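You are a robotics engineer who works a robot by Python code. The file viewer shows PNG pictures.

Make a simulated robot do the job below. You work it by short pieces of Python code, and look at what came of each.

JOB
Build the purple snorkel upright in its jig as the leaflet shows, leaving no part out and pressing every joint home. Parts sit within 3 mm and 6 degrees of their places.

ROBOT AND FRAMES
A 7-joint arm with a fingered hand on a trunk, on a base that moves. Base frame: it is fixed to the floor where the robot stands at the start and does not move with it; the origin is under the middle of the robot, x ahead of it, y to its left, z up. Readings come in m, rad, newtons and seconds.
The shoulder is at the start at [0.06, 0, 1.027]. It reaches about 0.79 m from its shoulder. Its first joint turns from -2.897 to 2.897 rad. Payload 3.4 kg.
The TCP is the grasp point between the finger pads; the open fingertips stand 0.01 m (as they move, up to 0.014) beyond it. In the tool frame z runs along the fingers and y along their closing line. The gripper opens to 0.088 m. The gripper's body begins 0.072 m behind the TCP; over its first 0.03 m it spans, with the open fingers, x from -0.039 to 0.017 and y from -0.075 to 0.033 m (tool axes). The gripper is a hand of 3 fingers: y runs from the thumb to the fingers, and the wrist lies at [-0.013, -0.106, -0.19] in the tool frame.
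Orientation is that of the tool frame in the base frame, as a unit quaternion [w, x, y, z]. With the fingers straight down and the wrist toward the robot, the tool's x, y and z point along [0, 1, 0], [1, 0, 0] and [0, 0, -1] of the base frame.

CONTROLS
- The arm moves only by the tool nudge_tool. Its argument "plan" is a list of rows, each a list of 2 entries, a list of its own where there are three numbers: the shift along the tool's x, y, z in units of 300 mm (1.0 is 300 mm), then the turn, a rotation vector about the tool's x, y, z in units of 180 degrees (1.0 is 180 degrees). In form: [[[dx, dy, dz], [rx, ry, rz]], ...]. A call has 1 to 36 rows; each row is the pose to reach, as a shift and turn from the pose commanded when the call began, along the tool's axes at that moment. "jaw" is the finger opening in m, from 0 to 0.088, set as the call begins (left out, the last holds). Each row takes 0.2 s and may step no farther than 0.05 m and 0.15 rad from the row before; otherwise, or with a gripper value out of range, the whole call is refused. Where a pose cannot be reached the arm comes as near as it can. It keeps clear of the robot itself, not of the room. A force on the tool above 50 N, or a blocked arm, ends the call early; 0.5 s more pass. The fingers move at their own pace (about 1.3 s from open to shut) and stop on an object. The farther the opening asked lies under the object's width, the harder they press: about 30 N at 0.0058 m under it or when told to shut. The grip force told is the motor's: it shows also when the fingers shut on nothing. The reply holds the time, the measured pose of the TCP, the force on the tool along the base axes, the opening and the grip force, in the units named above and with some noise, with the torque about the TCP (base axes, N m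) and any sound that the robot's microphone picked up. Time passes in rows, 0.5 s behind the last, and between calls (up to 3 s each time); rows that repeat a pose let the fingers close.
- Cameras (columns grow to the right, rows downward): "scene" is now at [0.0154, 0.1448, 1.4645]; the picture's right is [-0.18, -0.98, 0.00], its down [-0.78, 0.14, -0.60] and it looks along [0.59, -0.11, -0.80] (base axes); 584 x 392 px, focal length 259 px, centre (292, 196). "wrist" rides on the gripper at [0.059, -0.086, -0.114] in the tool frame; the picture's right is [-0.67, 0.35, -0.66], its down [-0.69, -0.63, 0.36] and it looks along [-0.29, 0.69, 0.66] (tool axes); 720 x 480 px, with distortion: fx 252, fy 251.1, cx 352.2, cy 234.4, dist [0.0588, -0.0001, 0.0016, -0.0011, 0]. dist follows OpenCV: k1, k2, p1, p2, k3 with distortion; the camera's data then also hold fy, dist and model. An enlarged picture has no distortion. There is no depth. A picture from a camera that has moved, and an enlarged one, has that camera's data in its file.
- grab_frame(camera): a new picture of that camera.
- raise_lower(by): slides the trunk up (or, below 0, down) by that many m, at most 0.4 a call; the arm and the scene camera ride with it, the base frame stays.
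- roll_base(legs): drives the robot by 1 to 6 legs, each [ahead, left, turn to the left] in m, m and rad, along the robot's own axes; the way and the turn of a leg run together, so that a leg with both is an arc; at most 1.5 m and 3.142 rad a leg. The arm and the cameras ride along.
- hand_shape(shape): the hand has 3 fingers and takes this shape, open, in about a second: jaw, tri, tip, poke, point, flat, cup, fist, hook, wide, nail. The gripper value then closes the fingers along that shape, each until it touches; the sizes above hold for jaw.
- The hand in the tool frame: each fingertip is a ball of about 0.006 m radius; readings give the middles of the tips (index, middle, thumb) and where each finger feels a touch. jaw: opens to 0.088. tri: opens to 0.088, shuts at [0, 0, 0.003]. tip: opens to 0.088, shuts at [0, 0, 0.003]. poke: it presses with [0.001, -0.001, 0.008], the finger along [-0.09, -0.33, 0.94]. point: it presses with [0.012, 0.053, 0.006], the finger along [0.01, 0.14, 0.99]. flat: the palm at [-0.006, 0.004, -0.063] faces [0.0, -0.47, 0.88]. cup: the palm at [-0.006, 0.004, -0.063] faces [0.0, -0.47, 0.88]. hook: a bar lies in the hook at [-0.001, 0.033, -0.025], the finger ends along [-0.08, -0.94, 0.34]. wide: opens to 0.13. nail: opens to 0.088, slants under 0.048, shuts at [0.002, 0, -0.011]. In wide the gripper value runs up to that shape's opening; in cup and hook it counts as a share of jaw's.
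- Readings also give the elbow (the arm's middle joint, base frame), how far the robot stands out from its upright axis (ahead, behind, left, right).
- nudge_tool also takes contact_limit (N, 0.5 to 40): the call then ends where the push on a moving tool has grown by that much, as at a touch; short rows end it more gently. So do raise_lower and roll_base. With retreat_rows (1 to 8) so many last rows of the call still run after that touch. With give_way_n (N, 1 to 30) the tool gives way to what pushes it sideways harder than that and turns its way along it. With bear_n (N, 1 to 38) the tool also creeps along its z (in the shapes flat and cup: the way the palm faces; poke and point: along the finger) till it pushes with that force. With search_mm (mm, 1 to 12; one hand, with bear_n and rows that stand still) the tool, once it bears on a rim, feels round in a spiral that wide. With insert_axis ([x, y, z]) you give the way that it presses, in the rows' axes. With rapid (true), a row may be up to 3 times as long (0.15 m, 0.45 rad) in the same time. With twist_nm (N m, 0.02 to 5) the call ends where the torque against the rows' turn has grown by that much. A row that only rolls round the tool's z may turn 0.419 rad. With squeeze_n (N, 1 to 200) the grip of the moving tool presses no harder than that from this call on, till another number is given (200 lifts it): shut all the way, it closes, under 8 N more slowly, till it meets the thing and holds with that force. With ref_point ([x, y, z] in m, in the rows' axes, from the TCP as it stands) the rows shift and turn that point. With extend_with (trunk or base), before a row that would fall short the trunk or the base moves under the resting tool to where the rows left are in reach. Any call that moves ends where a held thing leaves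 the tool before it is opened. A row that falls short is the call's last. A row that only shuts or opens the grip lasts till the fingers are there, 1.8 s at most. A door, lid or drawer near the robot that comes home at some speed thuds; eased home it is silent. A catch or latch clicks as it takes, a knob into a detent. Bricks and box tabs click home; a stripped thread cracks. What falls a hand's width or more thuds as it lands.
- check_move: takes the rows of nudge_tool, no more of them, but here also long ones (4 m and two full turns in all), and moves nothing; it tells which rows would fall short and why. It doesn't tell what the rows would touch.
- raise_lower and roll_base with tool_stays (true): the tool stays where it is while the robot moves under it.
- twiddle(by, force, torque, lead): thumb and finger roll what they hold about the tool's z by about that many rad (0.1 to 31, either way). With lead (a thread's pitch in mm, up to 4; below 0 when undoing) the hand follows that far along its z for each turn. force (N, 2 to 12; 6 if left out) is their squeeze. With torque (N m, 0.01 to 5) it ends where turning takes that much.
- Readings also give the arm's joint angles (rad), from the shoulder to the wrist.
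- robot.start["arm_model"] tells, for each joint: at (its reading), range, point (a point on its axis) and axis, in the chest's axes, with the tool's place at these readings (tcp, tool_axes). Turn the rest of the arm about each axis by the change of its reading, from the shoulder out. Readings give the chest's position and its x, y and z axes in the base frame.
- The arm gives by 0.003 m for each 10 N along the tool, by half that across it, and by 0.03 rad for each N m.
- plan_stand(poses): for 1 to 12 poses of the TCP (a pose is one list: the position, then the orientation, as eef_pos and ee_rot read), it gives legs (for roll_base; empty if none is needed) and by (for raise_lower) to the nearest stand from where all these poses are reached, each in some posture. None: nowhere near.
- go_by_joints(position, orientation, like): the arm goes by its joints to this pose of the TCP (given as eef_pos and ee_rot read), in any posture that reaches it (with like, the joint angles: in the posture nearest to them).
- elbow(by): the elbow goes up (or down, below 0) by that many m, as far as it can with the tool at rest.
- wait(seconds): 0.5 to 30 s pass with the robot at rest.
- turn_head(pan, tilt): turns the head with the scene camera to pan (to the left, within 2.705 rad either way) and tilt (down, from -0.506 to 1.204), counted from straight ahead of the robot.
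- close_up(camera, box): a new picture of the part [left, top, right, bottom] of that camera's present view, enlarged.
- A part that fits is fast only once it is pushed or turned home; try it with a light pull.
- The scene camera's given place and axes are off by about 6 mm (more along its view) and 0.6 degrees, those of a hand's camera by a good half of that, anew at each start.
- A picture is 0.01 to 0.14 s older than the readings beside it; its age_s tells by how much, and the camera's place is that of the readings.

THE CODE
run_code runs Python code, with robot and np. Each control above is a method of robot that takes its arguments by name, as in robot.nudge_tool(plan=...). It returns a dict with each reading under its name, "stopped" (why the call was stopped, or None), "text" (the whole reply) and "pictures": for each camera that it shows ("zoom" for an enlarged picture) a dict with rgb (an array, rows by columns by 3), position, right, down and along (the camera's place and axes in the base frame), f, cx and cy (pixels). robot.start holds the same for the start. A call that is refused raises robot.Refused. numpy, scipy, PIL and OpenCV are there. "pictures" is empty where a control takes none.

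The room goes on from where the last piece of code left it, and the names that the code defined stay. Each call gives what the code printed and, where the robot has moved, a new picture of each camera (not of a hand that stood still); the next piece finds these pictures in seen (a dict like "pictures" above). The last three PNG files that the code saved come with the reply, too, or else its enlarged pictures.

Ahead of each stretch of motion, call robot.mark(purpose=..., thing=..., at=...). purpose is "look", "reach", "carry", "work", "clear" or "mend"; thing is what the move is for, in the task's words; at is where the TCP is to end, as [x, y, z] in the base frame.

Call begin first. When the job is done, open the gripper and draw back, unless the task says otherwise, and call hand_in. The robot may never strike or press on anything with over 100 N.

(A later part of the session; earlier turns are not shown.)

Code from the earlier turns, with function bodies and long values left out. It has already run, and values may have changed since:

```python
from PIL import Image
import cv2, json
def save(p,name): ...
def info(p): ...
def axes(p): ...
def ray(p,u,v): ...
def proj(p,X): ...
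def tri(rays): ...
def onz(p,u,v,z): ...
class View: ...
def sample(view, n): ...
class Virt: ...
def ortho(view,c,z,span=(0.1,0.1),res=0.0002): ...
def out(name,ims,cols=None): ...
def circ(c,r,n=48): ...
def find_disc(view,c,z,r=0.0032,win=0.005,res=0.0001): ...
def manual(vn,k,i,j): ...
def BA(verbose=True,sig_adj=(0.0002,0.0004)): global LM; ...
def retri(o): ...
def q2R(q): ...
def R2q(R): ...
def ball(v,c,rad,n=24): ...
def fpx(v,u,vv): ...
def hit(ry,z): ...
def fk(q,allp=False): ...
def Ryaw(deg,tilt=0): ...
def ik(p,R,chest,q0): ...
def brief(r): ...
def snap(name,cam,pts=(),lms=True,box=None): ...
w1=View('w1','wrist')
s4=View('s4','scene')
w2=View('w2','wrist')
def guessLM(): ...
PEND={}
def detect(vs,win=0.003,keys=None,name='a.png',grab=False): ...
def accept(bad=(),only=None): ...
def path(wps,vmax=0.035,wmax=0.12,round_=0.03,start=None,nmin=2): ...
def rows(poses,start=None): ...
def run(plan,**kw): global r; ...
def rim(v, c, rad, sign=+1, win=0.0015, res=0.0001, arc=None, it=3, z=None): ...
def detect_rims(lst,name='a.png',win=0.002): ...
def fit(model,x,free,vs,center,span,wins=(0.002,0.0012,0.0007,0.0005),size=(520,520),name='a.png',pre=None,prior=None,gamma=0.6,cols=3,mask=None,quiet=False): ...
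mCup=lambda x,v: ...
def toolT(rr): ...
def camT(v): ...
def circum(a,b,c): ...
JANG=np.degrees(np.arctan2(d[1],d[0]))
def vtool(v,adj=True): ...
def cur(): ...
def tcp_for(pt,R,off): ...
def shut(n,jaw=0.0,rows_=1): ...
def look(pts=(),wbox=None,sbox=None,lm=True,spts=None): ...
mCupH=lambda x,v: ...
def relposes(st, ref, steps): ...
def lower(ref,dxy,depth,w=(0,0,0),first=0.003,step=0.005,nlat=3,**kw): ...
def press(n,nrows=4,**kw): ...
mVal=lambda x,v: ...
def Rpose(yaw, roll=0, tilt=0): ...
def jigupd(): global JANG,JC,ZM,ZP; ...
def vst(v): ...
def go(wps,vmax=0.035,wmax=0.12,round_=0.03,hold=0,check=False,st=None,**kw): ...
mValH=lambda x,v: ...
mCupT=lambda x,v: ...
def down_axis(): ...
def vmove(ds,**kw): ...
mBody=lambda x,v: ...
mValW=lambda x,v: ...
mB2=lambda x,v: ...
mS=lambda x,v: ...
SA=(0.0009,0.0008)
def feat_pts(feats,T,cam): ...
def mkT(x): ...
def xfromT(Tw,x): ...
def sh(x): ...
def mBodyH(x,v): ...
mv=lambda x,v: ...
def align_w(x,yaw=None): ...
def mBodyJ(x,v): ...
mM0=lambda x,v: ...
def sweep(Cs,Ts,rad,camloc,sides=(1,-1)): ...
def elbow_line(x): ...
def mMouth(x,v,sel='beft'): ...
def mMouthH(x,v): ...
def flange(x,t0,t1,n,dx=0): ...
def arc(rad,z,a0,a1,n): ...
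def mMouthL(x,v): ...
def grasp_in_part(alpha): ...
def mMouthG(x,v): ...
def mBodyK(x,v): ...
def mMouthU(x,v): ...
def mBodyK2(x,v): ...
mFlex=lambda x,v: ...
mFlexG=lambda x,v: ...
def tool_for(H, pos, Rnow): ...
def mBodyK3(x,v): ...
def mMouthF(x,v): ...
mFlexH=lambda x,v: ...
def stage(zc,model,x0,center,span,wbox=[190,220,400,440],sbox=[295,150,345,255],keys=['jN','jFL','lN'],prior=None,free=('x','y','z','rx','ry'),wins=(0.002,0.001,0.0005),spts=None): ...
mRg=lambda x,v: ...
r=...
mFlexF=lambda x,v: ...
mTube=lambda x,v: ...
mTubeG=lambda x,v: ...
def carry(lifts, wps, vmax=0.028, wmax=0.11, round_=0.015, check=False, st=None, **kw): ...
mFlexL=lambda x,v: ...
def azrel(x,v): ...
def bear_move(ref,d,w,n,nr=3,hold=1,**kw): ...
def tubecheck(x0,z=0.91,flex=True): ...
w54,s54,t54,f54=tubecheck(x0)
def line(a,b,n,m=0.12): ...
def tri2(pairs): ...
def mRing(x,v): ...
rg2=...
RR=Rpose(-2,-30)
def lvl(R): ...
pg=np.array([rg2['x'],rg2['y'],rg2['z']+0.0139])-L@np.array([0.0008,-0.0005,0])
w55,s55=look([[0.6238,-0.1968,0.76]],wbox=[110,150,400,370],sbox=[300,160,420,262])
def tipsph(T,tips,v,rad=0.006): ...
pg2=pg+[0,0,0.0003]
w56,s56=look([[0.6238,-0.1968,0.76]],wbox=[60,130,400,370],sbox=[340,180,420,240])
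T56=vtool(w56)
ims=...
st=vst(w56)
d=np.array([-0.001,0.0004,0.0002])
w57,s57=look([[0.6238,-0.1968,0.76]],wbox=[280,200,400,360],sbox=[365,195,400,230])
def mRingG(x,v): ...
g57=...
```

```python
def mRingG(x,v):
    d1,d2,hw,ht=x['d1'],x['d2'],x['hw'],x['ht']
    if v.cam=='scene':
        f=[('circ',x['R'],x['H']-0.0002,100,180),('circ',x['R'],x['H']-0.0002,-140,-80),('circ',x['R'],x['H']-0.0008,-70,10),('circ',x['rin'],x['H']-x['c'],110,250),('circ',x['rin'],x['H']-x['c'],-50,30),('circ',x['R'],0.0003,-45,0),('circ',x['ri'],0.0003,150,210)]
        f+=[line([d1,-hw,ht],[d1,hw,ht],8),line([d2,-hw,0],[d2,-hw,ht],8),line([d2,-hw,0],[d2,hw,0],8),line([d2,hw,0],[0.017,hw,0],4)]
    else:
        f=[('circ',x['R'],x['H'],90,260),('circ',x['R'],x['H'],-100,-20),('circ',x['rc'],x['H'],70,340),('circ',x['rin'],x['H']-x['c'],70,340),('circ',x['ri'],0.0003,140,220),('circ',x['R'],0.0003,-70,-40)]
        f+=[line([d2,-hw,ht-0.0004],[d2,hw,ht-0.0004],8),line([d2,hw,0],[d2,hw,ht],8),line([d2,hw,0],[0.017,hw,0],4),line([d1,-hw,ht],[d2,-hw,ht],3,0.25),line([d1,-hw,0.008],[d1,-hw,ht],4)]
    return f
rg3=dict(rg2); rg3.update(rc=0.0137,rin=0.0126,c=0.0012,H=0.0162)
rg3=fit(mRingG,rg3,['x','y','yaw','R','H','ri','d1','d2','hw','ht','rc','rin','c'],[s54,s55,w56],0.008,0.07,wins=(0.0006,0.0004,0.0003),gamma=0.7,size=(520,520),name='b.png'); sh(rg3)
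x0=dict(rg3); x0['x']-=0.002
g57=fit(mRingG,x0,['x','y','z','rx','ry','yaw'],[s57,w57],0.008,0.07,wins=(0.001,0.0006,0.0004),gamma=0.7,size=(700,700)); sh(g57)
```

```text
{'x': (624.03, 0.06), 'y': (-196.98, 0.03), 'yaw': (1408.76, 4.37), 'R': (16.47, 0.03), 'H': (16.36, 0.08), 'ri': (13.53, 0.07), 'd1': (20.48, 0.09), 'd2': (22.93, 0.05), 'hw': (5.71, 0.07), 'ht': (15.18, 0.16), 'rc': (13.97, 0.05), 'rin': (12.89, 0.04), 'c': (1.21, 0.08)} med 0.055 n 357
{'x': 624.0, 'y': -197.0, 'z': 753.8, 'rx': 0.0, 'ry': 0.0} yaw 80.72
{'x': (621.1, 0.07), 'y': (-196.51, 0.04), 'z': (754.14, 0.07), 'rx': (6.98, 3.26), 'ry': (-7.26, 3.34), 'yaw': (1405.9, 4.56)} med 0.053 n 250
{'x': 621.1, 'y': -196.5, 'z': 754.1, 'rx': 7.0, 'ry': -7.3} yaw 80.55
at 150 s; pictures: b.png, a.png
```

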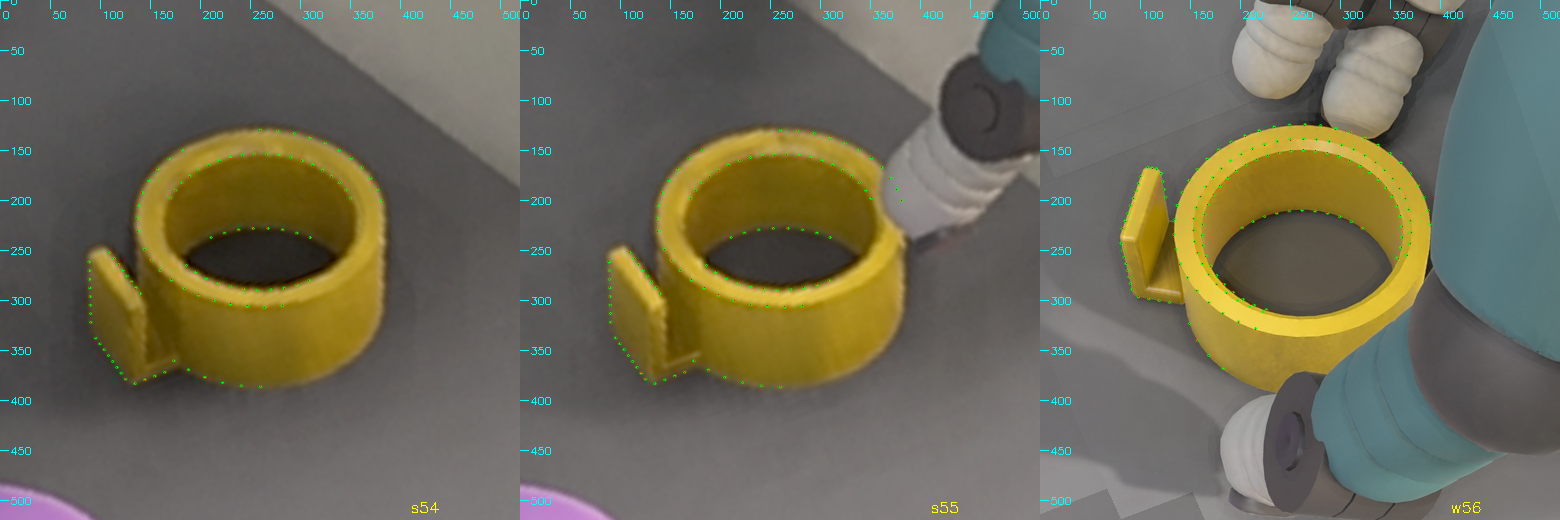

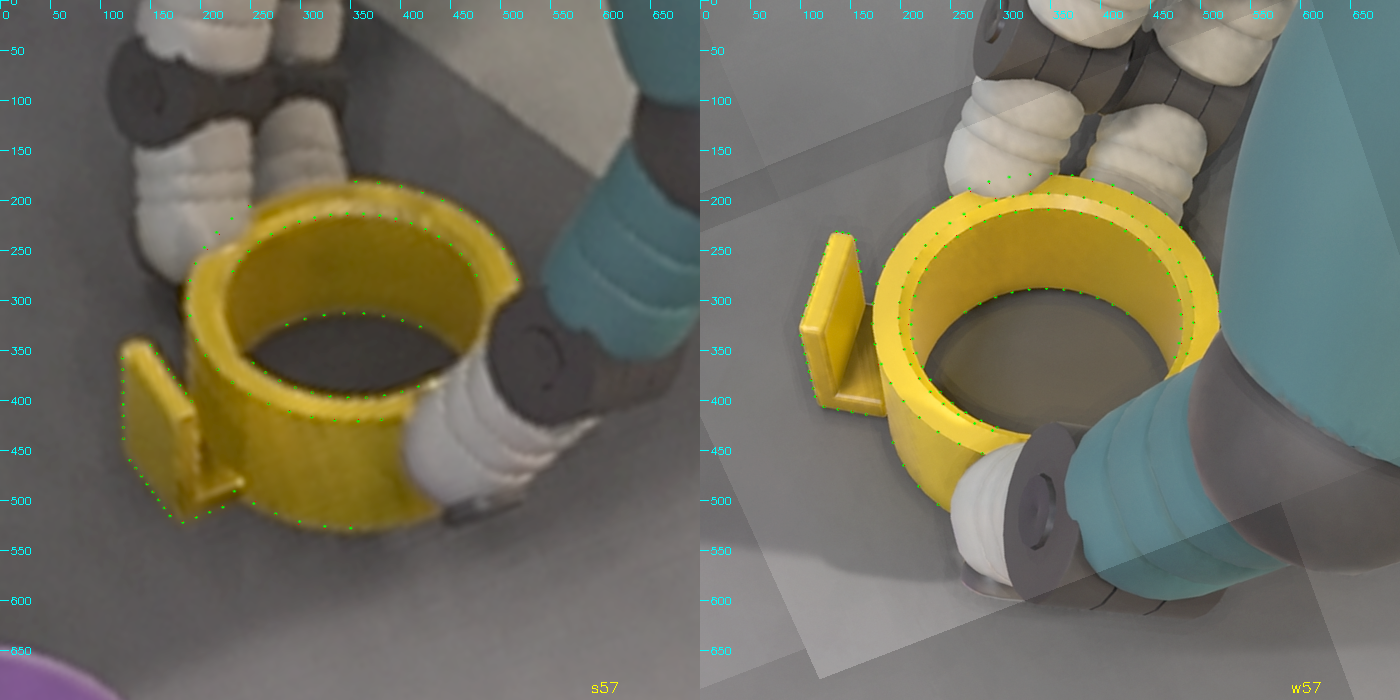

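```python
Hr=np.linalg.inv(vtool(w57))@mkT(g57); print(np.round(Hr,4))
Tt=mkT(t54); axis=Tt[:3,2]; ttop=(Tt@[0,0,0.1505,1])[:3]
RYAW=np.radians(JANG+180)
def ring_at(h,yaw=RYAW):
    P=ttop+axis*h; return mkT(dict(x=P[0],y=P[1],z=P[2],rx=t54['rx'],ry=t54['ry'],yaw=yaw))
Tg=ring_at(0.009)@np.linalg.inv(Hr); pt,Rt2=Tg[:3,3],Tg[:3,:3]; print(pt)
st=vst(w57)
wps=[(st[0]+[0,0,0.04],st[1]),([0.60,-0.16,0.92],Rpose(2,-30)),([0.553,-0.015,1.078],Rt2),(pt+[0.003,-0.01,0.009],Rt2),(pt,Rt2)]
ps=carry([0.003,0.009],wps,vmax=0.032,check=True,st=st)
for p,R in ps[-9:]: print(np.round(p+R@Hr[:3,3],4))
robot.mark(purpose='carry',thing='yellow clip ring',at=np.round(pt,4).tolist())
carry([0.003,0.009],wps,vmax=0.032,st=st)
```

```text
[[ 0.8628  0.1103  0.4934 -0.0057]
 [ 0.1308 -0.9914 -0.0069 -0.0031]
 [ 0.4884  0.0705 -0.8698  0.0124]
 [ 0.      0.      0.      1.    ]]
[0.5343 0.0592 1.063 ]
20 every row is in reach
fingertips at the last pose, as now bent (base frame): [[0.549, 0.07, 1.064], [0.552, 0.057, 1.057], [0.512, 0.056, 1.063]]
[ 0.572  -0.0832  0.9893]
[ 0.5655 -0.0635  1.0109]
[ 0.559  -0.0438  1.0325]
[ 0.5526 -0.024   1.054 ]
[0.5458 0.0005 1.063 ]
[0.5392 0.0274 1.0605]
[0.5344 0.0462 1.0571]
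[0.5317 0.0565 1.0523]
[0.5307 0.0597 1.0495]
t=155.5 | stopped=None | eef_pos=[0.5338, 0.0607, 1.0646] | ee_rot=[-0.203, 0.609, 0.751, 0.153] | ft_force=[-0.5, 0.3, 0.1] | moment=[0.01, 0.0, -0.04] | gripper_width=0.0262 | grasp_force=9.2 | joint angles=[0.175, -0.115, -0.175, 1.775, 0.744, 1.211, -0.562]
   extra {'touch': [[0.0042, 0.0139, 0.0034], [-0.0084, 0.0126, 0.0041], [0.0003, -0.0184, 0.0015]], "joints allow a turn about the tool's z of": [1.92, -1.396]}
   now [0.5352 0.0603 1.0635] err mm [0.9 1.1 0.5] mrad [ 1.5 -1.   1.3] tips [[0.0062, 0.0177, 0.0027], [-0.0085, 0.0167, 0.003], [-0.0001, -0.0225, 0.0018]]
at 156 s; pictures: scene, wrist
```

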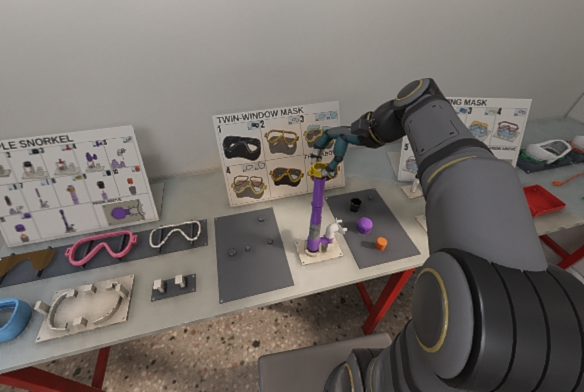

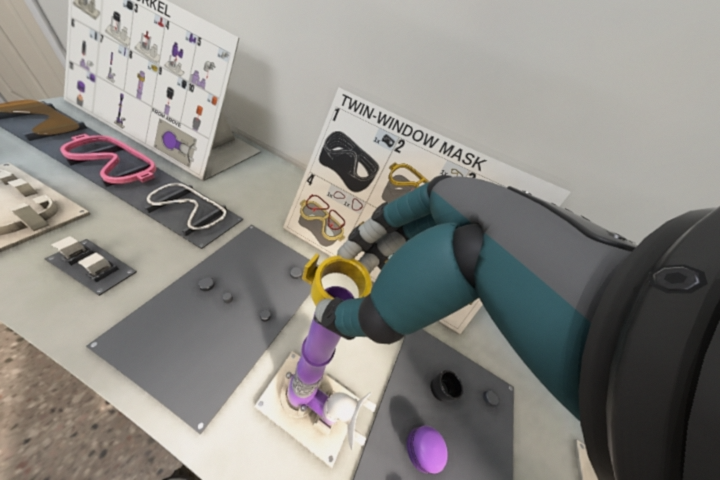

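```python
w58,s58,g58=stage(1.05,mRingG,lambda w: xfromT(vtool(w)@Hr,g57),0.0,0.08,wbox=[250,230,480,478],sbox=[295,145,345,268],keys=['jN','jFL','lN','lFL','rFL'],free=('x','y','z','rx','ry','yaw'),wins=(0.001,0.0006,0.0004))
mTubeR=lambda x,v:[('limb',x['R'],0.072,0.115,12),('limb',x['Rb'],0.003,0.015,4),('circ',x['Rb']-0.0003,0.0003,-70,70),('circ',x['Rc'],x['hc'],-80,80)]+([('limb',x['R'],0.028,0.055,6),('limb',x['R'],0.115,0.145,6,(1,)),('circ',x['ri'],x['H'],-60,20)] if v.cam=='scene' else [('circ',x['ri'],x['H'],140,230)])
t58=fit(mTubeR,t54,['x','y','rx','ry'],[s58,w58],0.09,0.2,size=(700,700),wins=(0.0015,0.001,0.0005),gamma=0.8,name='b.png'); print((mkT(t58)@[0,0,0.1505,1])[:3])
z=robot.close_up(camera='wrist',box=[140,105,215,175])['pictures']['zoom']['rgb']; Image.fromarray(np.asarray(z).astype(np.uint8)).save('d.png')
```

```text
views w58 s58
used [0, 1, 2, 3, 4, 5, 7, 8, 9, 10, 11, 12, 13]
JC [0.5284 0.0592] ZP 0.7576 ZM 0.7537 ang -85.17
adj [-0.7  0.3  0.2] [ 0.  -0.   0.1 -0.1 -0.   0.1]
{'x': (531.11, 0.08), 'y': (61.96, 0.05), 'z': (1049.76, 0.09), 'rx': (40.01, 4.22), 'ry': (9.71, 3.72), 'yaw': (1659.13, 5.18)} med 0.111 n 248
{'x': 531.1, 'y': 62.0, 'z': 1049.8, 'rx': 40.0, 'ry': 9.7} yaw 95.06
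{'x': (528.38, 0.07), 'y': (59.09, 0.06), 'rx': (-3.11, 0.74), 'ry': (14.16, 0.78)} med 0.077 n 187
[0.5305 0.0596 1.0405]
at 156 s; pictures: a.png, b.png, d.png
```

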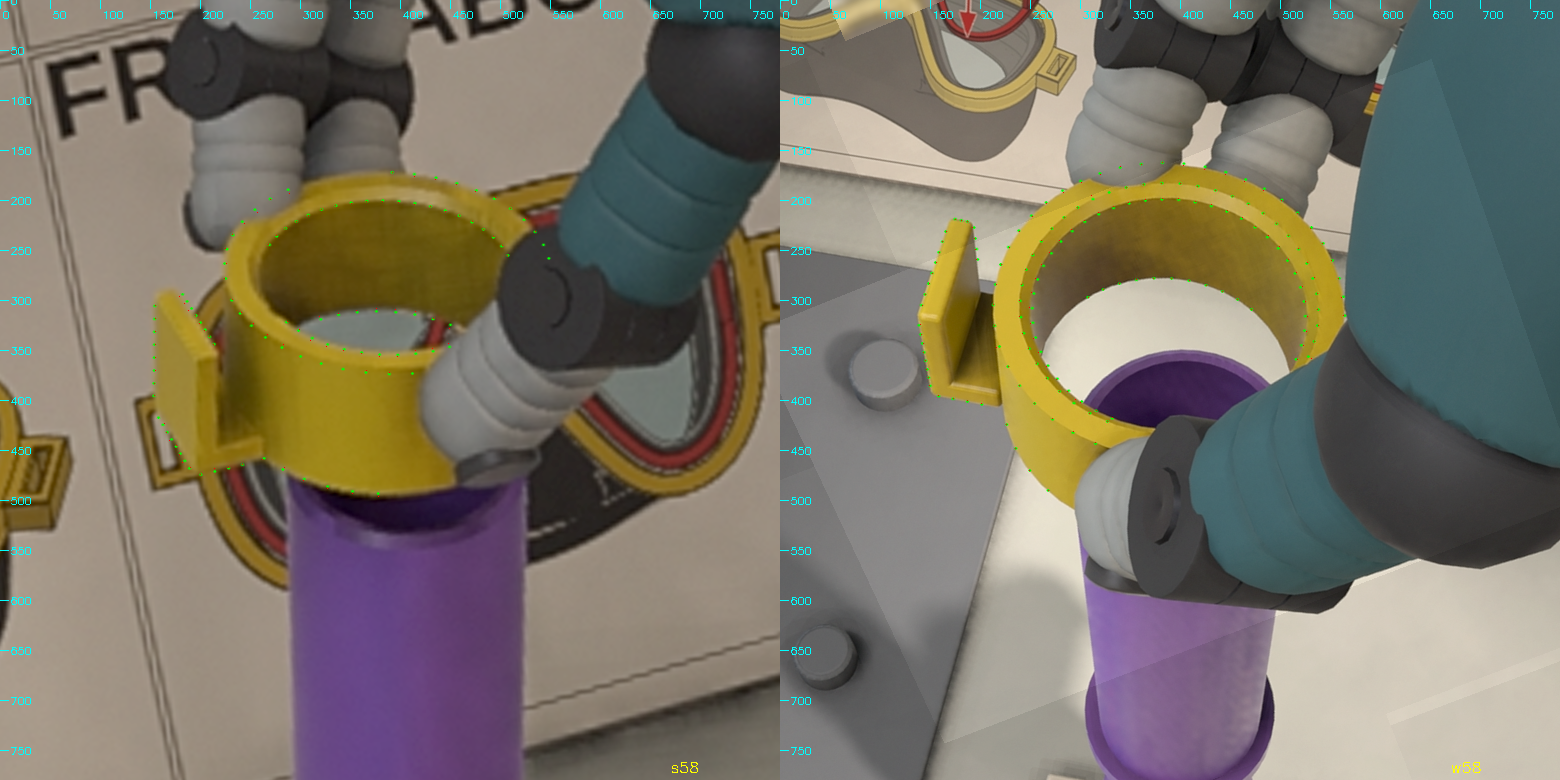

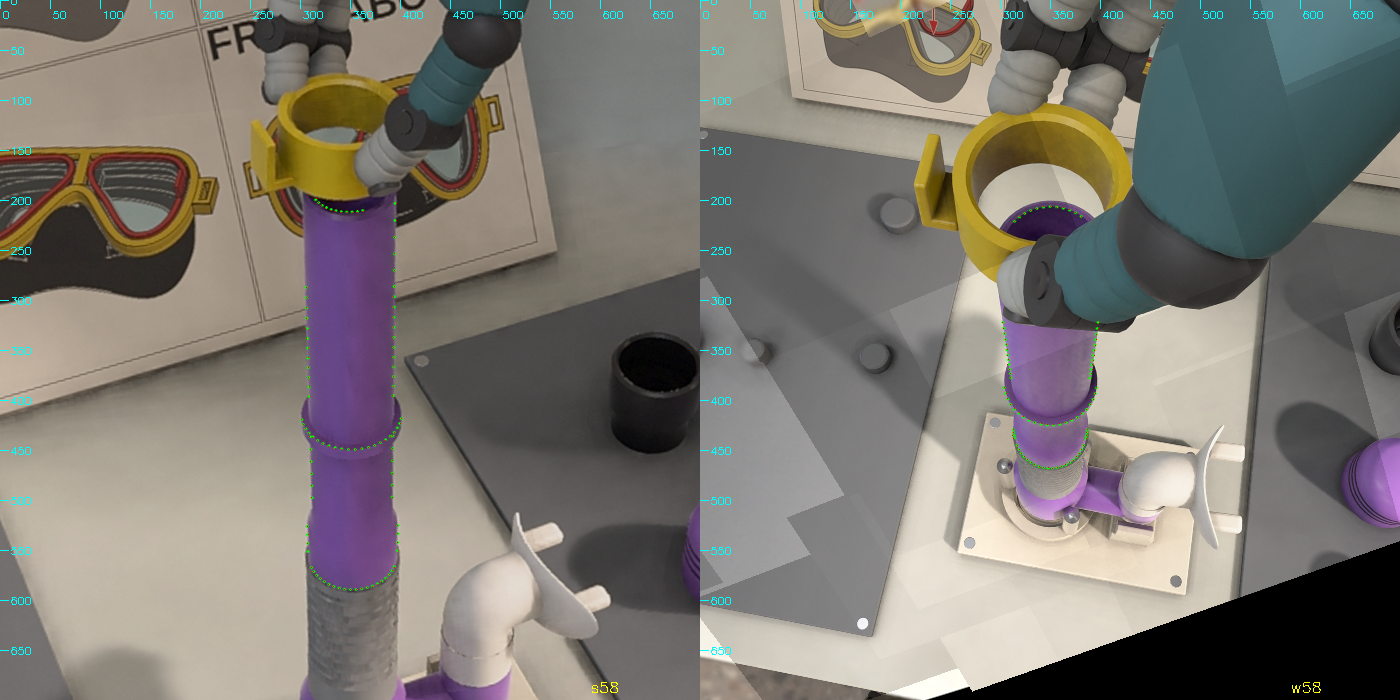

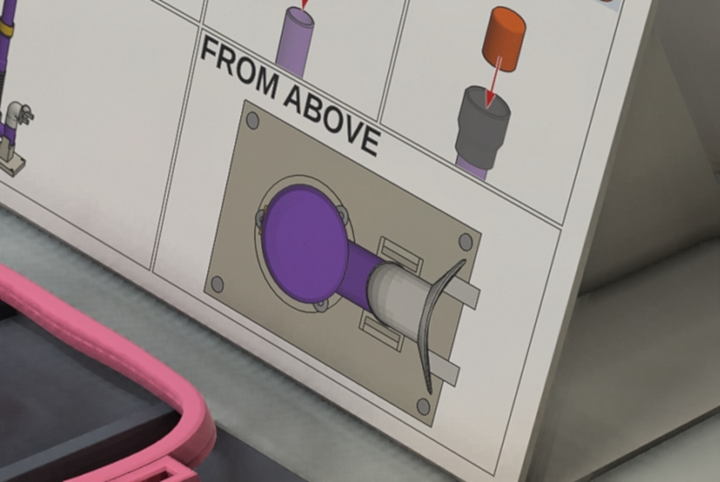

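```python
st=cur(); ref=np.array([g58['x'],g58['y'],g58['z']]); Tt=mkT(t58); axis=Tt[:3,2]; ttop=(Tt@[0,0,0.1505,1])[:3]
wfull=np.array([-0.028,0.004,RYAW-g58['yaw']])
S=[]
on=lambda h: ttop+axis*h-ref
for t,h in ((0.45,0.0088),(0.8,0.0078),(0.96,0.0062),(1,0.004)):
    d=on(h); S.append((np.r_[d[:2]*t,d[2]],wfull*t))
for h in [0.001,-0.002,-0.006]+list(np.linspace(-0.012,-0.084,13)): S.append((on(h),wfull))
ps=relposes(st,ref,S)
robot.mark(purpose='carry',thing='yellow clip ring',at=np.round(ps[-1][0],4).tolist())
run(rows(ps,st),contact_limit=3); print(np.round((cur()[0]-st[0])*1000,1),np.round((ps[-1][0]-st[0])*1000,1)); print([l for l in r['text'].split('\n') if 'heard' in l])
```

```text
t=160.7 | stopped=None | eef_pos=[0.5326, 0.0575, 0.9716] | ee_rot=[-0.196, 0.612, 0.753, 0.142] | ft_force=[-0.1, -0.3, 0.3] | moment=[-0.04, -0.01, 0.02] | gripper_width=0.0262 | grasp_force=10.2 | joint angles=[0.169, -0.073, -0.188, 2.028, 0.831, 1.002, -0.801]
   extra {'touch': [[0.0048, 0.0138, 0.0027], [-0.0088, 0.0134, 0.0039], [0.0011, -0.0181, 0.0027]], "joints allow a turn about the tool's z of": [2.443, -2.094]}
[ -0.4  -3.2 -94.5] [ -1.7  -2.3 -93.3]
[]
at 161 s; pictures: scene, wrist
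```

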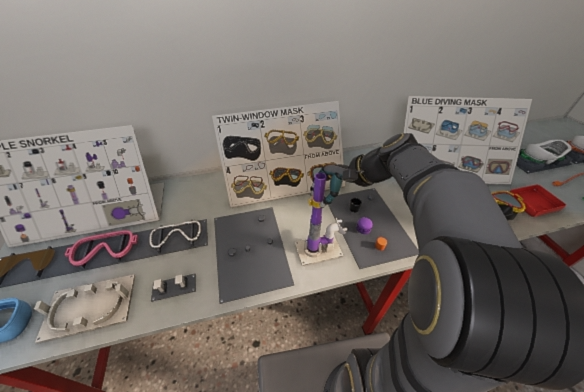

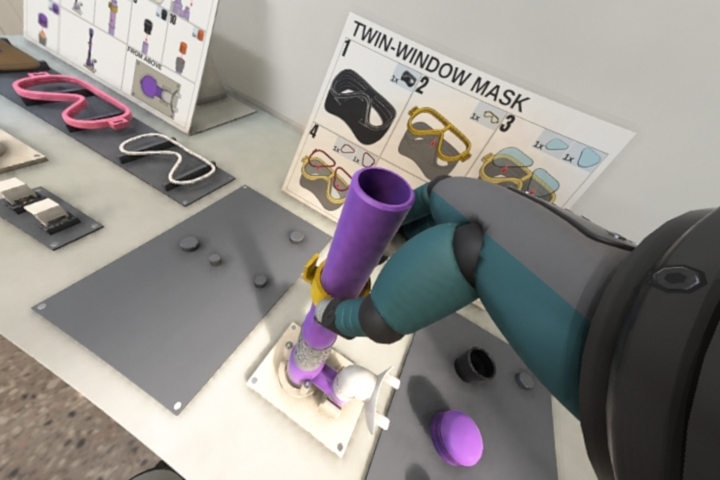

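```python
def mRingT(x,v):
    d1,d2,hw,ht=x['d1'],x['d2'],x['hw'],x['ht']
    if v.cam=='scene':
        f=[('circ',x['R'],x['H']-0.0002,-125,-80),('circ',x['R'],x['H']-0.0008,-70,10),('circ',x['R'],0.0003,-50,10)]
        f+=[line([d1,-hw,ht],[d1,hw,ht],8),line([d2,-hw,0],[d2,-hw,ht],8),line([d2,-hw,0],[d2,hw,0],8),line([d2,hw,0],[0.017,hw,0],4),line([d2,hw,0],[d2,hw,ht],6)]
    else:
        f=[('circ',x['R'],x['H'],-110,-20),('circ',x['rc'],x['H'],-100,-20),('circ',x['R'],0.0003,-70,-40)]
        f+=[line([d2,-hw,ht-0.0004],[d2,hw,ht-0.0004],8),line([d2,hw,0],[d2,hw,ht],8),line([d2,hw,0],[0.017,hw,0],4),line([d1,-hw,ht],[d2,-hw,ht],3,0.25),line([d1,-hw,0.008],[d1,-hw,ht],4)]
    return f
Hr2=np.linalg.inv(vtool(w58))@mkT(g58)
w59,s59,g59=stage(0.96,mRingT,lambda w: xfromT(vtool(w)@Hr2,g58),0.004,0.08,wbox=[240,160,490,478],sbox=[295,160,345,268],keys=['jN','jFL','lN','lFL','rFL'],free=('x','y','z','rx','ry','yaw'),wins=(0.001,0.0006,0.0004),prior={'rx':(0.01,0.02),'ry':(0.012,0.02)})
mTubeS=lambda x,v:[('limb',x['R'],0.095,0.146,12,(-1,)),('limb',x['R'],0.125,0.146,6,(1,)),('circ',x['Rb']-0.0003,0.0003,-70,70),('circ',x['ri'],x['H'],-180,180),('limb',x['Rb'],0.003,0.015,4)]+([('limb',x['R'],0.028,0.05,6)] if v.cam=='scene' else [])
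t59=fit(mTubeS,t58,['x','y','z','rx','ry'],[s59,w59],0.09,0.2,size=(700,700),wins=(0.0015,0.001,0.0005),gamma=0.8,name='b.png'); print((mkT(t59)@[0,0,0.1505,1])[:3],(mkT(t59)@[0,0,0.0646,1])[:3])
```

```text
views w59 s59
used [0, 1, 2, 3, 4, 5, 7, 8, 9, 10, 11, 12]
JC [0.5284 0.0592] ZP 0.7576 ZM 0.7537 ang -85.18
adj [-1.6 -0.3  0.3] [ 0.   0.   0.1  0.  -0.   0. ]
{'x': (529.51, 0.17), 'y': (57.66, 0.08), 'z': (955.63, 0.14), 'rx': (9.81, 7.05), 'ry': (20.46, 8.43), 'yaw': (1648.93, 7.57)} med 0.089 n 115
{'x': 529.5, 'y': 57.7, 'z': 955.6, 'rx': 9.8, 'ry': 20.5} yaw 94.48
{'x': (528.69, 0.07), 'y': (58.49, 0.07), 'z': (889.63, 0.06), 'rx': (1.82, 0.52), 'ry': (12.35, 0.55)} med 0.061 n 205
[0.5305 0.0582 1.0401] [0.5295 0.0584 0.9542]
at 161 s; pictures: a.png, b.png
```

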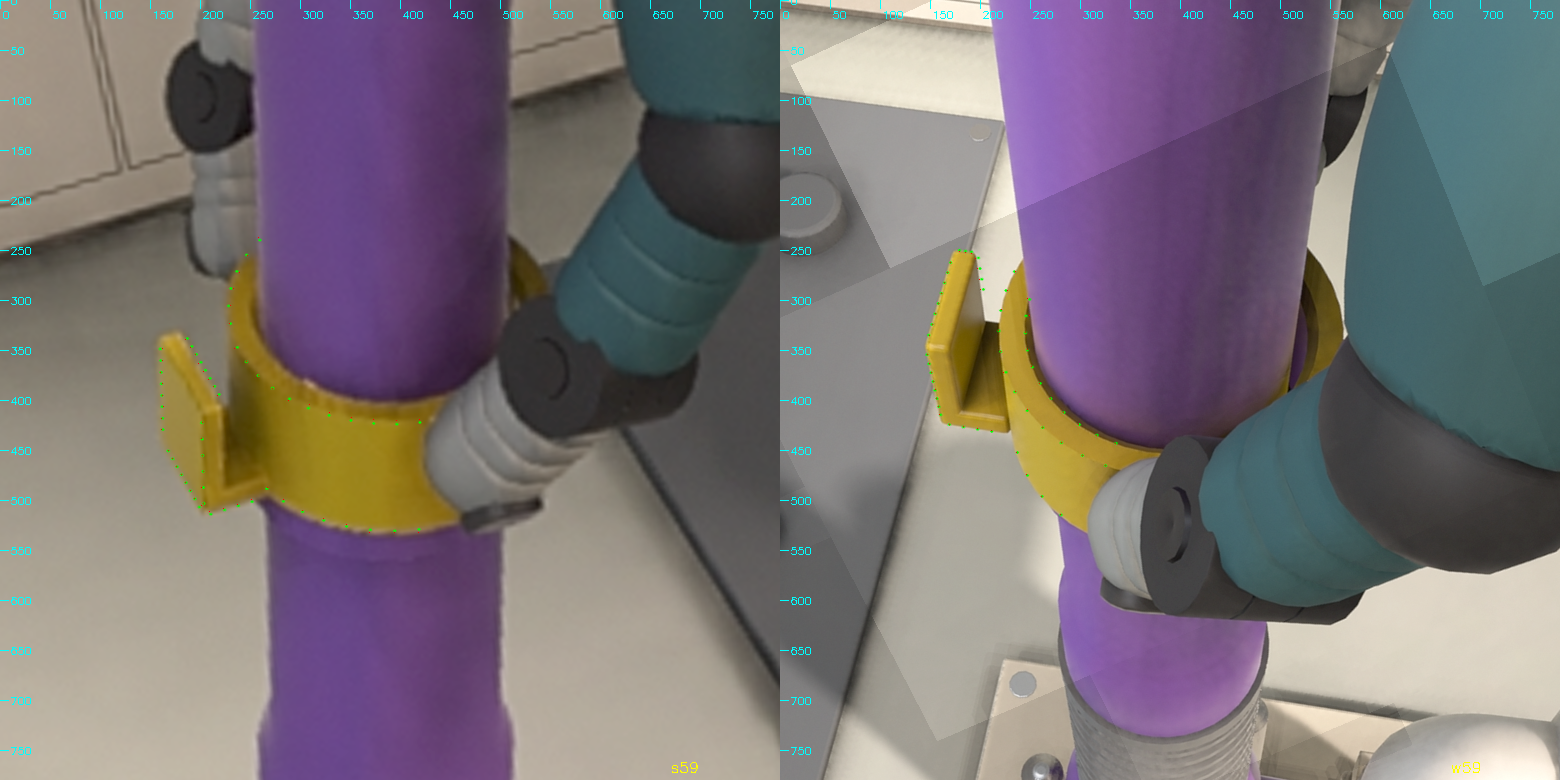

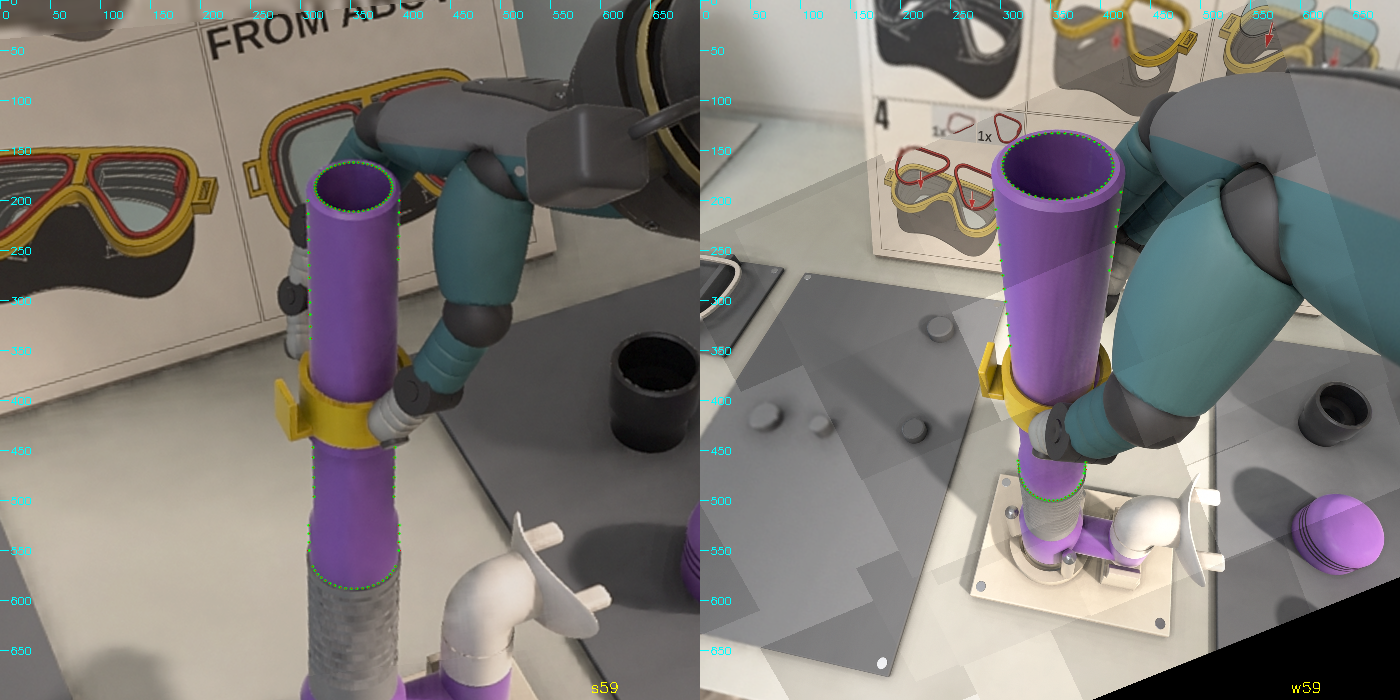

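```python
robot.mark(purpose='work',thing='yellow clip ring onto the collar',at=[0.5325,0.059,0.969])
ref=np.array([g59['x'],g59['y'],g59['z']])
bear_move(ref,[-0.0001,0.0017,0],[-0.008,-0.004,0.004],7,nr=2,hold=4)
print(r['text'])
```

```text
t=162.0 | stopped=None | eef_pos=[0.5324, 0.059, 0.9673] | ee_rot=[-0.194, 0.613, 0.753, 0.139] | ft_force=[-0.1, 0.0, 6.4] | moment=[0.03, 0.01, 0.01] | gripper_width=0.0264 | grasp_force=10.3 | joint angles=[0.166, -0.072, -0.183, 2.035, 0.829, 0.986, -0.803]
   extra {'mean force': [0.46, 0.4, 6.11], 'touch': [[0.0051, 0.0149, 0.0031], [-0.008, 0.0134, 0.0049], [0.0016, -0.0183, 0.002]], "joints allow a turn about the tool's z of": [2.618, -2.094]}
    [] [[0.0062, 0.0177, 0.0027], [-0.0085, 0.0167, 0.003], [-0.0001, -0.0225, 0.0018]]
t: 162.0
eef_pos: [0.5324, 0.059, 0.9673]
ee_rot: [-0.194, 0.613, 0.753, 0.139]
ft_force: [-0.1, 0.0, 6.4]
mean force: [0.46, 0.4, 6.11]
moment: [0.03, 0.01, 0.01]
gripper_width: 0.0264
grasp_force: 10.3
shape: jaw
fingertips: [[0.0062, 0.0177, 0.0027], [-0.0085, 0.0167, 0.003], [-0.0001, -0.0225, 0.0018]]
touch: [[0.0051, 0.0149, 0.0031], [-0.008, 0.0134, 0.0049], [0.0016, -0.0183, 0.002]]
joint angles: [0.166, -0.072, -0.183, 2.035, 0.829, 0.986, -0.803]
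elbow: [0.1724, 0.0415, 1.2177]
joints allow a turn about the tool's z of: [2.618, -2.094]
trunk travel left (down, up): [-0.43, 0.16]
robot x, y, heading: [0.1004, 0.0483, 0.002]
stands out: [0.487, 0.258, 0.279, 0.278]
chest position: [0.0993, 0.0503, 0.9572]
chest axes: [[1.0, 0.0, 0.0009], [0.0, 1.0, -0.0004], [-0.0009, 0.0004, 1.0]]
head pan, tilt: [-0.15, 0.799]
at 162 s; pictures: scene, wrist
```

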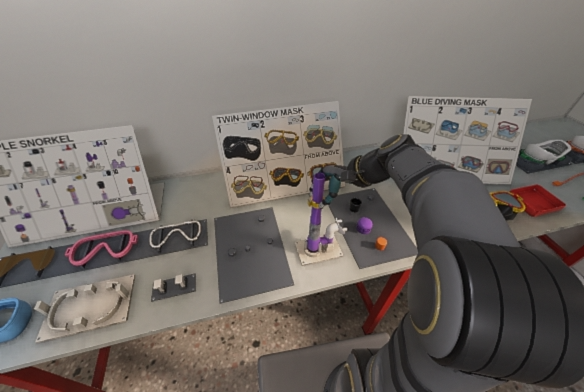

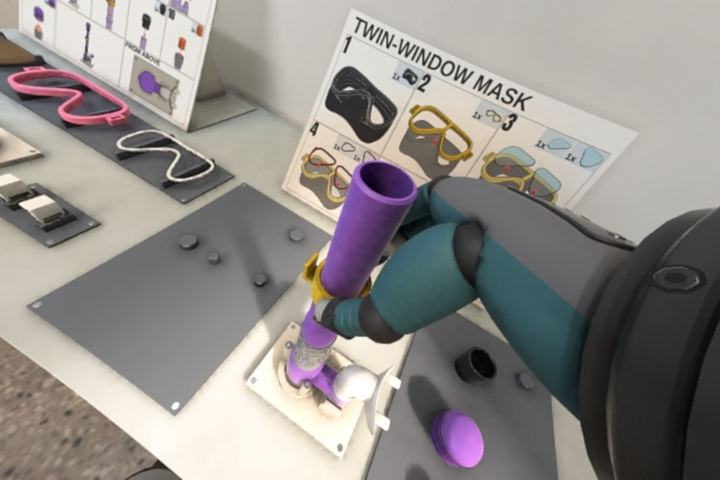

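```python
Hr3=np.linalg.inv(vtool(w59))@mkT(g59)
w60,s60,g60=stage(0.96,mRingT,lambda w: xfromT(vtool(w)@Hr3,g59),0.004,0.08,wbox=[240,160,490,478],sbox=[295,160,345,268],keys=['jN','jFL','lN','lFL','rFL'],free=('x','y','z','rx','ry','yaw'),wins=(0.001,0.0006,0.0004),prior={'rx':(0.0,0.02),'ry':(0.012,0.02)})
t60=fit(mTubeS,t58,['x','y','z','rx','ry'],[s60,w60],0.09,0.2,size=(700,700),wins=(0.0015,0.001,0.0005),gamma=0.8,name=None); print((mkT(t60)@[0,0,0.1505,1])[:3],(mkT(t60)@[0,0,0.0646,1])[:3])
s60.cover([0,125,165,250])
def leaf(v,c=(0.74,0.62,0.86)):
    return Virt(v,c,0.42,(1500,1000)).show(gamma=0.8)
n=cv2.undistortPoints(np.array([[[80.,190.]]]),np.array([[259,0,292],[0,259,196],[0,0,1.]]),None)[0,0]
o,d=s60.ray(n); c=o+d*(0.86-o[2])/d[2]; print(c)
out('b.png',[leaf(s60,c)])
```

```text
views w60 s60
used [0, 1, 2, 3, 4, 5, 7, 8, 9, 10, 11, 12]
JC [0.5283 0.0592] ZP 0.7574 ZM 0.7535 ang -85.17
adj [0.  0.7 0.7] [-0.   0.1  0.1  0.1 -0.  -0. ]
{'x': (529.96, 0.15), 'y': (59.05, 0.08), 'z': (953.47, 0.14), 'rx': (-10.7, 6.62), 'ry': (3.34, 8.01), 'yaw': (1649.32, 6.9)} med 0.074 n 112
{'x': 530.0, 'y': 59.0, 'z': 953.5, 'rx': -10.7, 'ry': 3.3} yaw 94.5
{'x': (528.83, 0.07), 'y': (59.53, 0.07), 'z': (889.16, 0.06), 'rx': (-6.43, 0.53), 'ry': (14.43, 0.59)} med 0.065 n 205
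[0.531  0.0605 1.0396] [0.5298 0.0599 0.9538]
[0.7894 0.7315 0.86  ]
at 162 s; pictures: a.png, b.png
```

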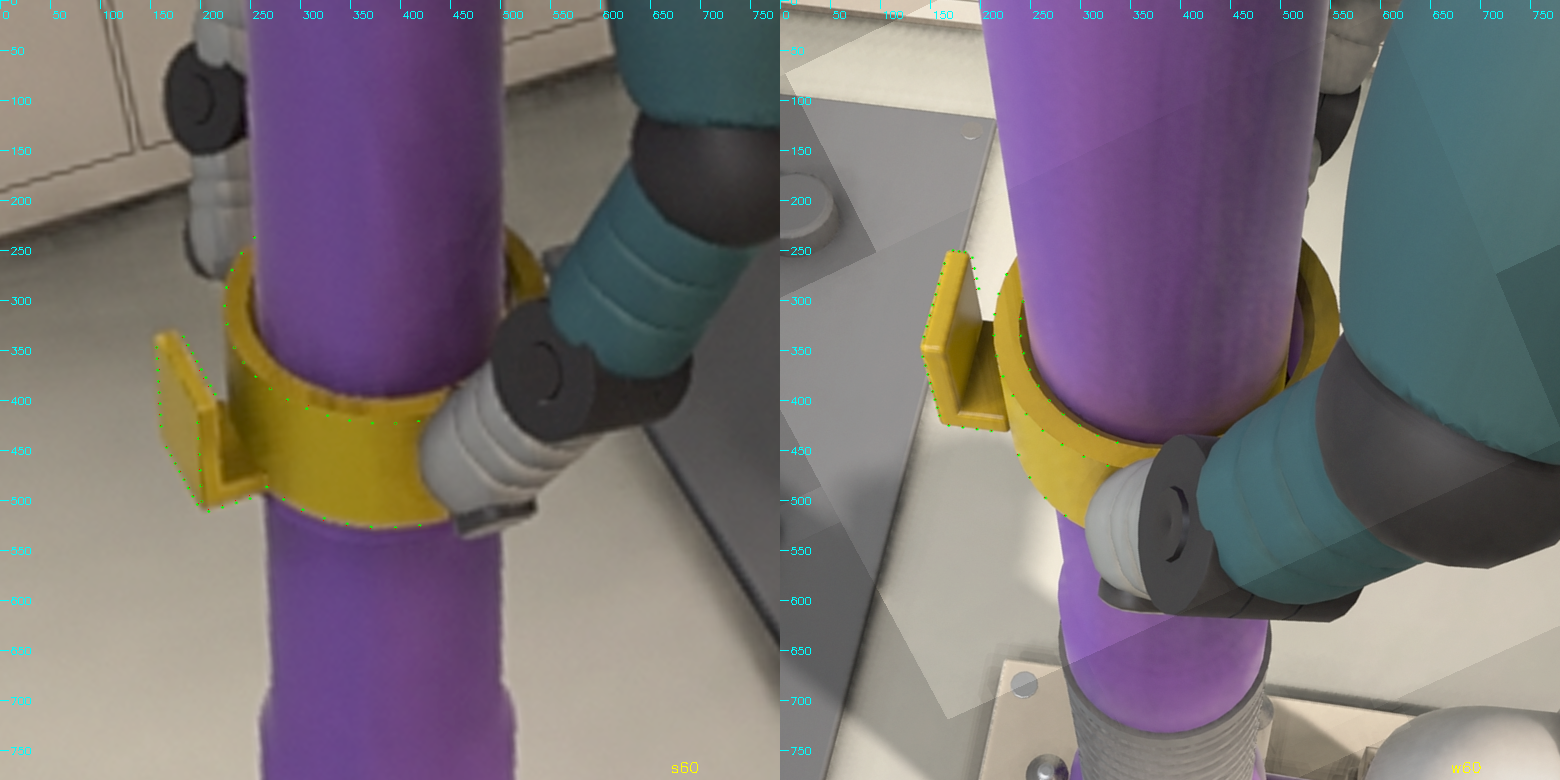

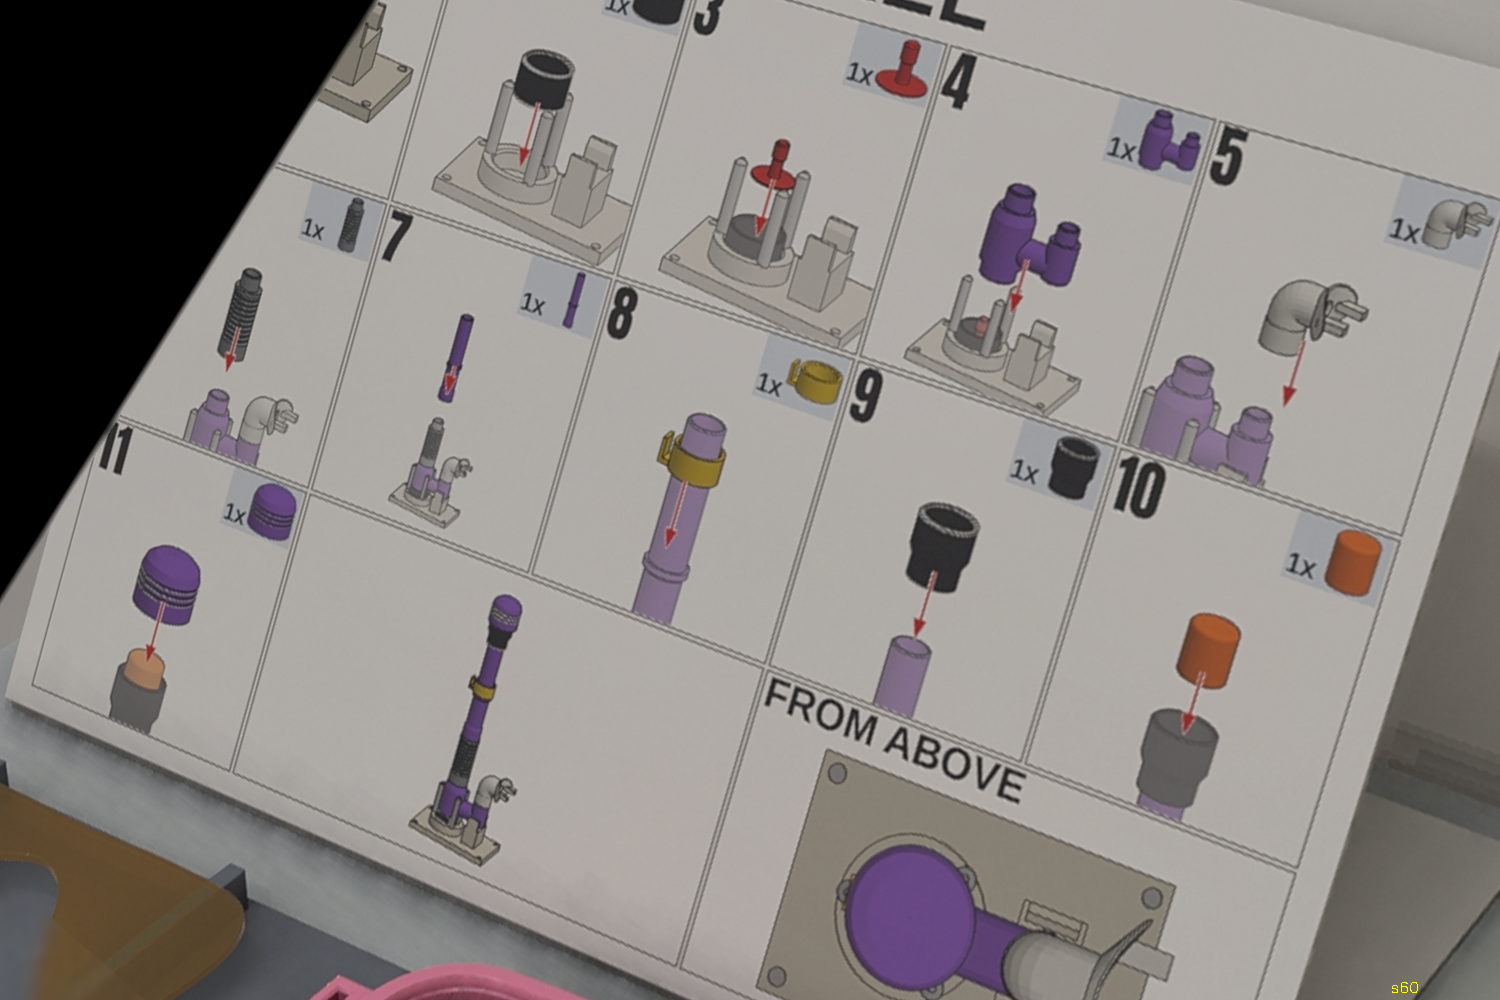

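```python
ref=np.array([g60['x'],g60['y'],g60['z']])
bear_move(ref,[0,0.0003,0],[0,0,0.002],15,nr=1,hold=4,squeeze_n=14)
print(r['text'].split('\n')[1:6])
```

```text
t=163.3 | stopped=None | eef_pos=[0.5318, 0.0573, 0.9663] | ee_rot=[-0.194, 0.612, 0.754, 0.141] | ft_force=[0.4, 0.6, 14.5] | moment=[0.03, -0.04, 0.05] | gripper_width=0.0255 | grasp_force=13.3 | joint angles=[0.166, -0.07, -0.185, 2.039, 0.836, 0.983, -0.812]
   extra {'mean force': [0.26, 0.38, 12.65], 'touch': [[0.0041, 0.0136, 0.0027], [-0.0064, 0.013, 0.0042], [0.0016, -0.0183, 0.0021]], "joints allow a turn about the tool's z of": [2.618, -2.094]}
    [] [[0.0045, 0.0167, 0.0029], [-0.0082, 0.0171, 0.0033], [0.0004, -0.0211, 0.0016]]
['eef_pos: [0.5318, 0.0573, 0.9663]', 'ee_rot: [-0.194, 0.612, 0.754, 0.141]', 'ft_force: [0.4, 0.6, 14.5]', 'mean force: [0.26, 0.38, 12.65]', 'moment: [0.03, -0.04, 0.05]']
at 163 s; pictures: scene, wrist
```

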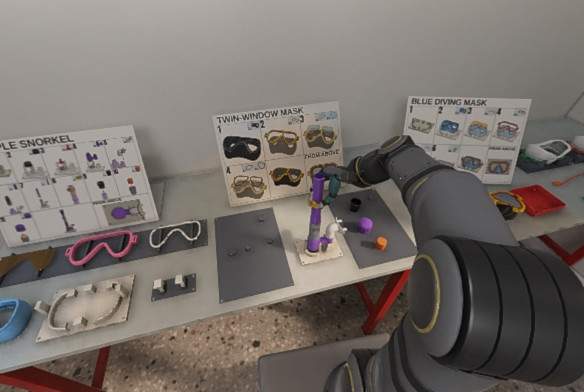

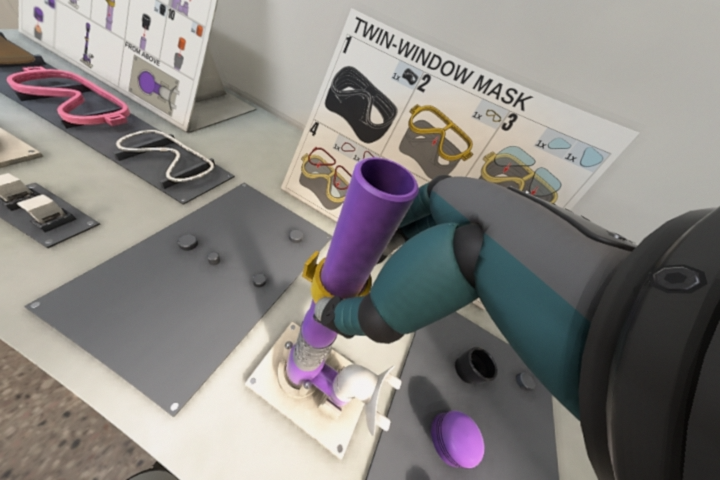

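```python
w61,s61=look([[0.507,-0.139,0.77],[0.577,-0.114,0.775],[0.663,-0.117,0.775]],sbox=[340,190,400,260])
ims=[]
for v in (s55,w55,w56,w60):
    ims.append(Virt(v,[0.663,-0.117,0.775],0.07,(390,390)).show(gamma=0.5,grid=50))
for v in (s55,w55,w56,w60):
    ims.append(Virt(v,[0.577,-0.114,0.775],0.075,(390,390)).show(gamma=0.7,grid=50))
for v in (s55,s4,w1,w2):
    ims.append(Virt(v,[0.507,-0.139,0.77],0.06,(390,390)).show(gamma=0.7,grid=50))
out('a.png',ims,4)
```

```text
views w61 s61
at 163 s; pictures: a.png
```

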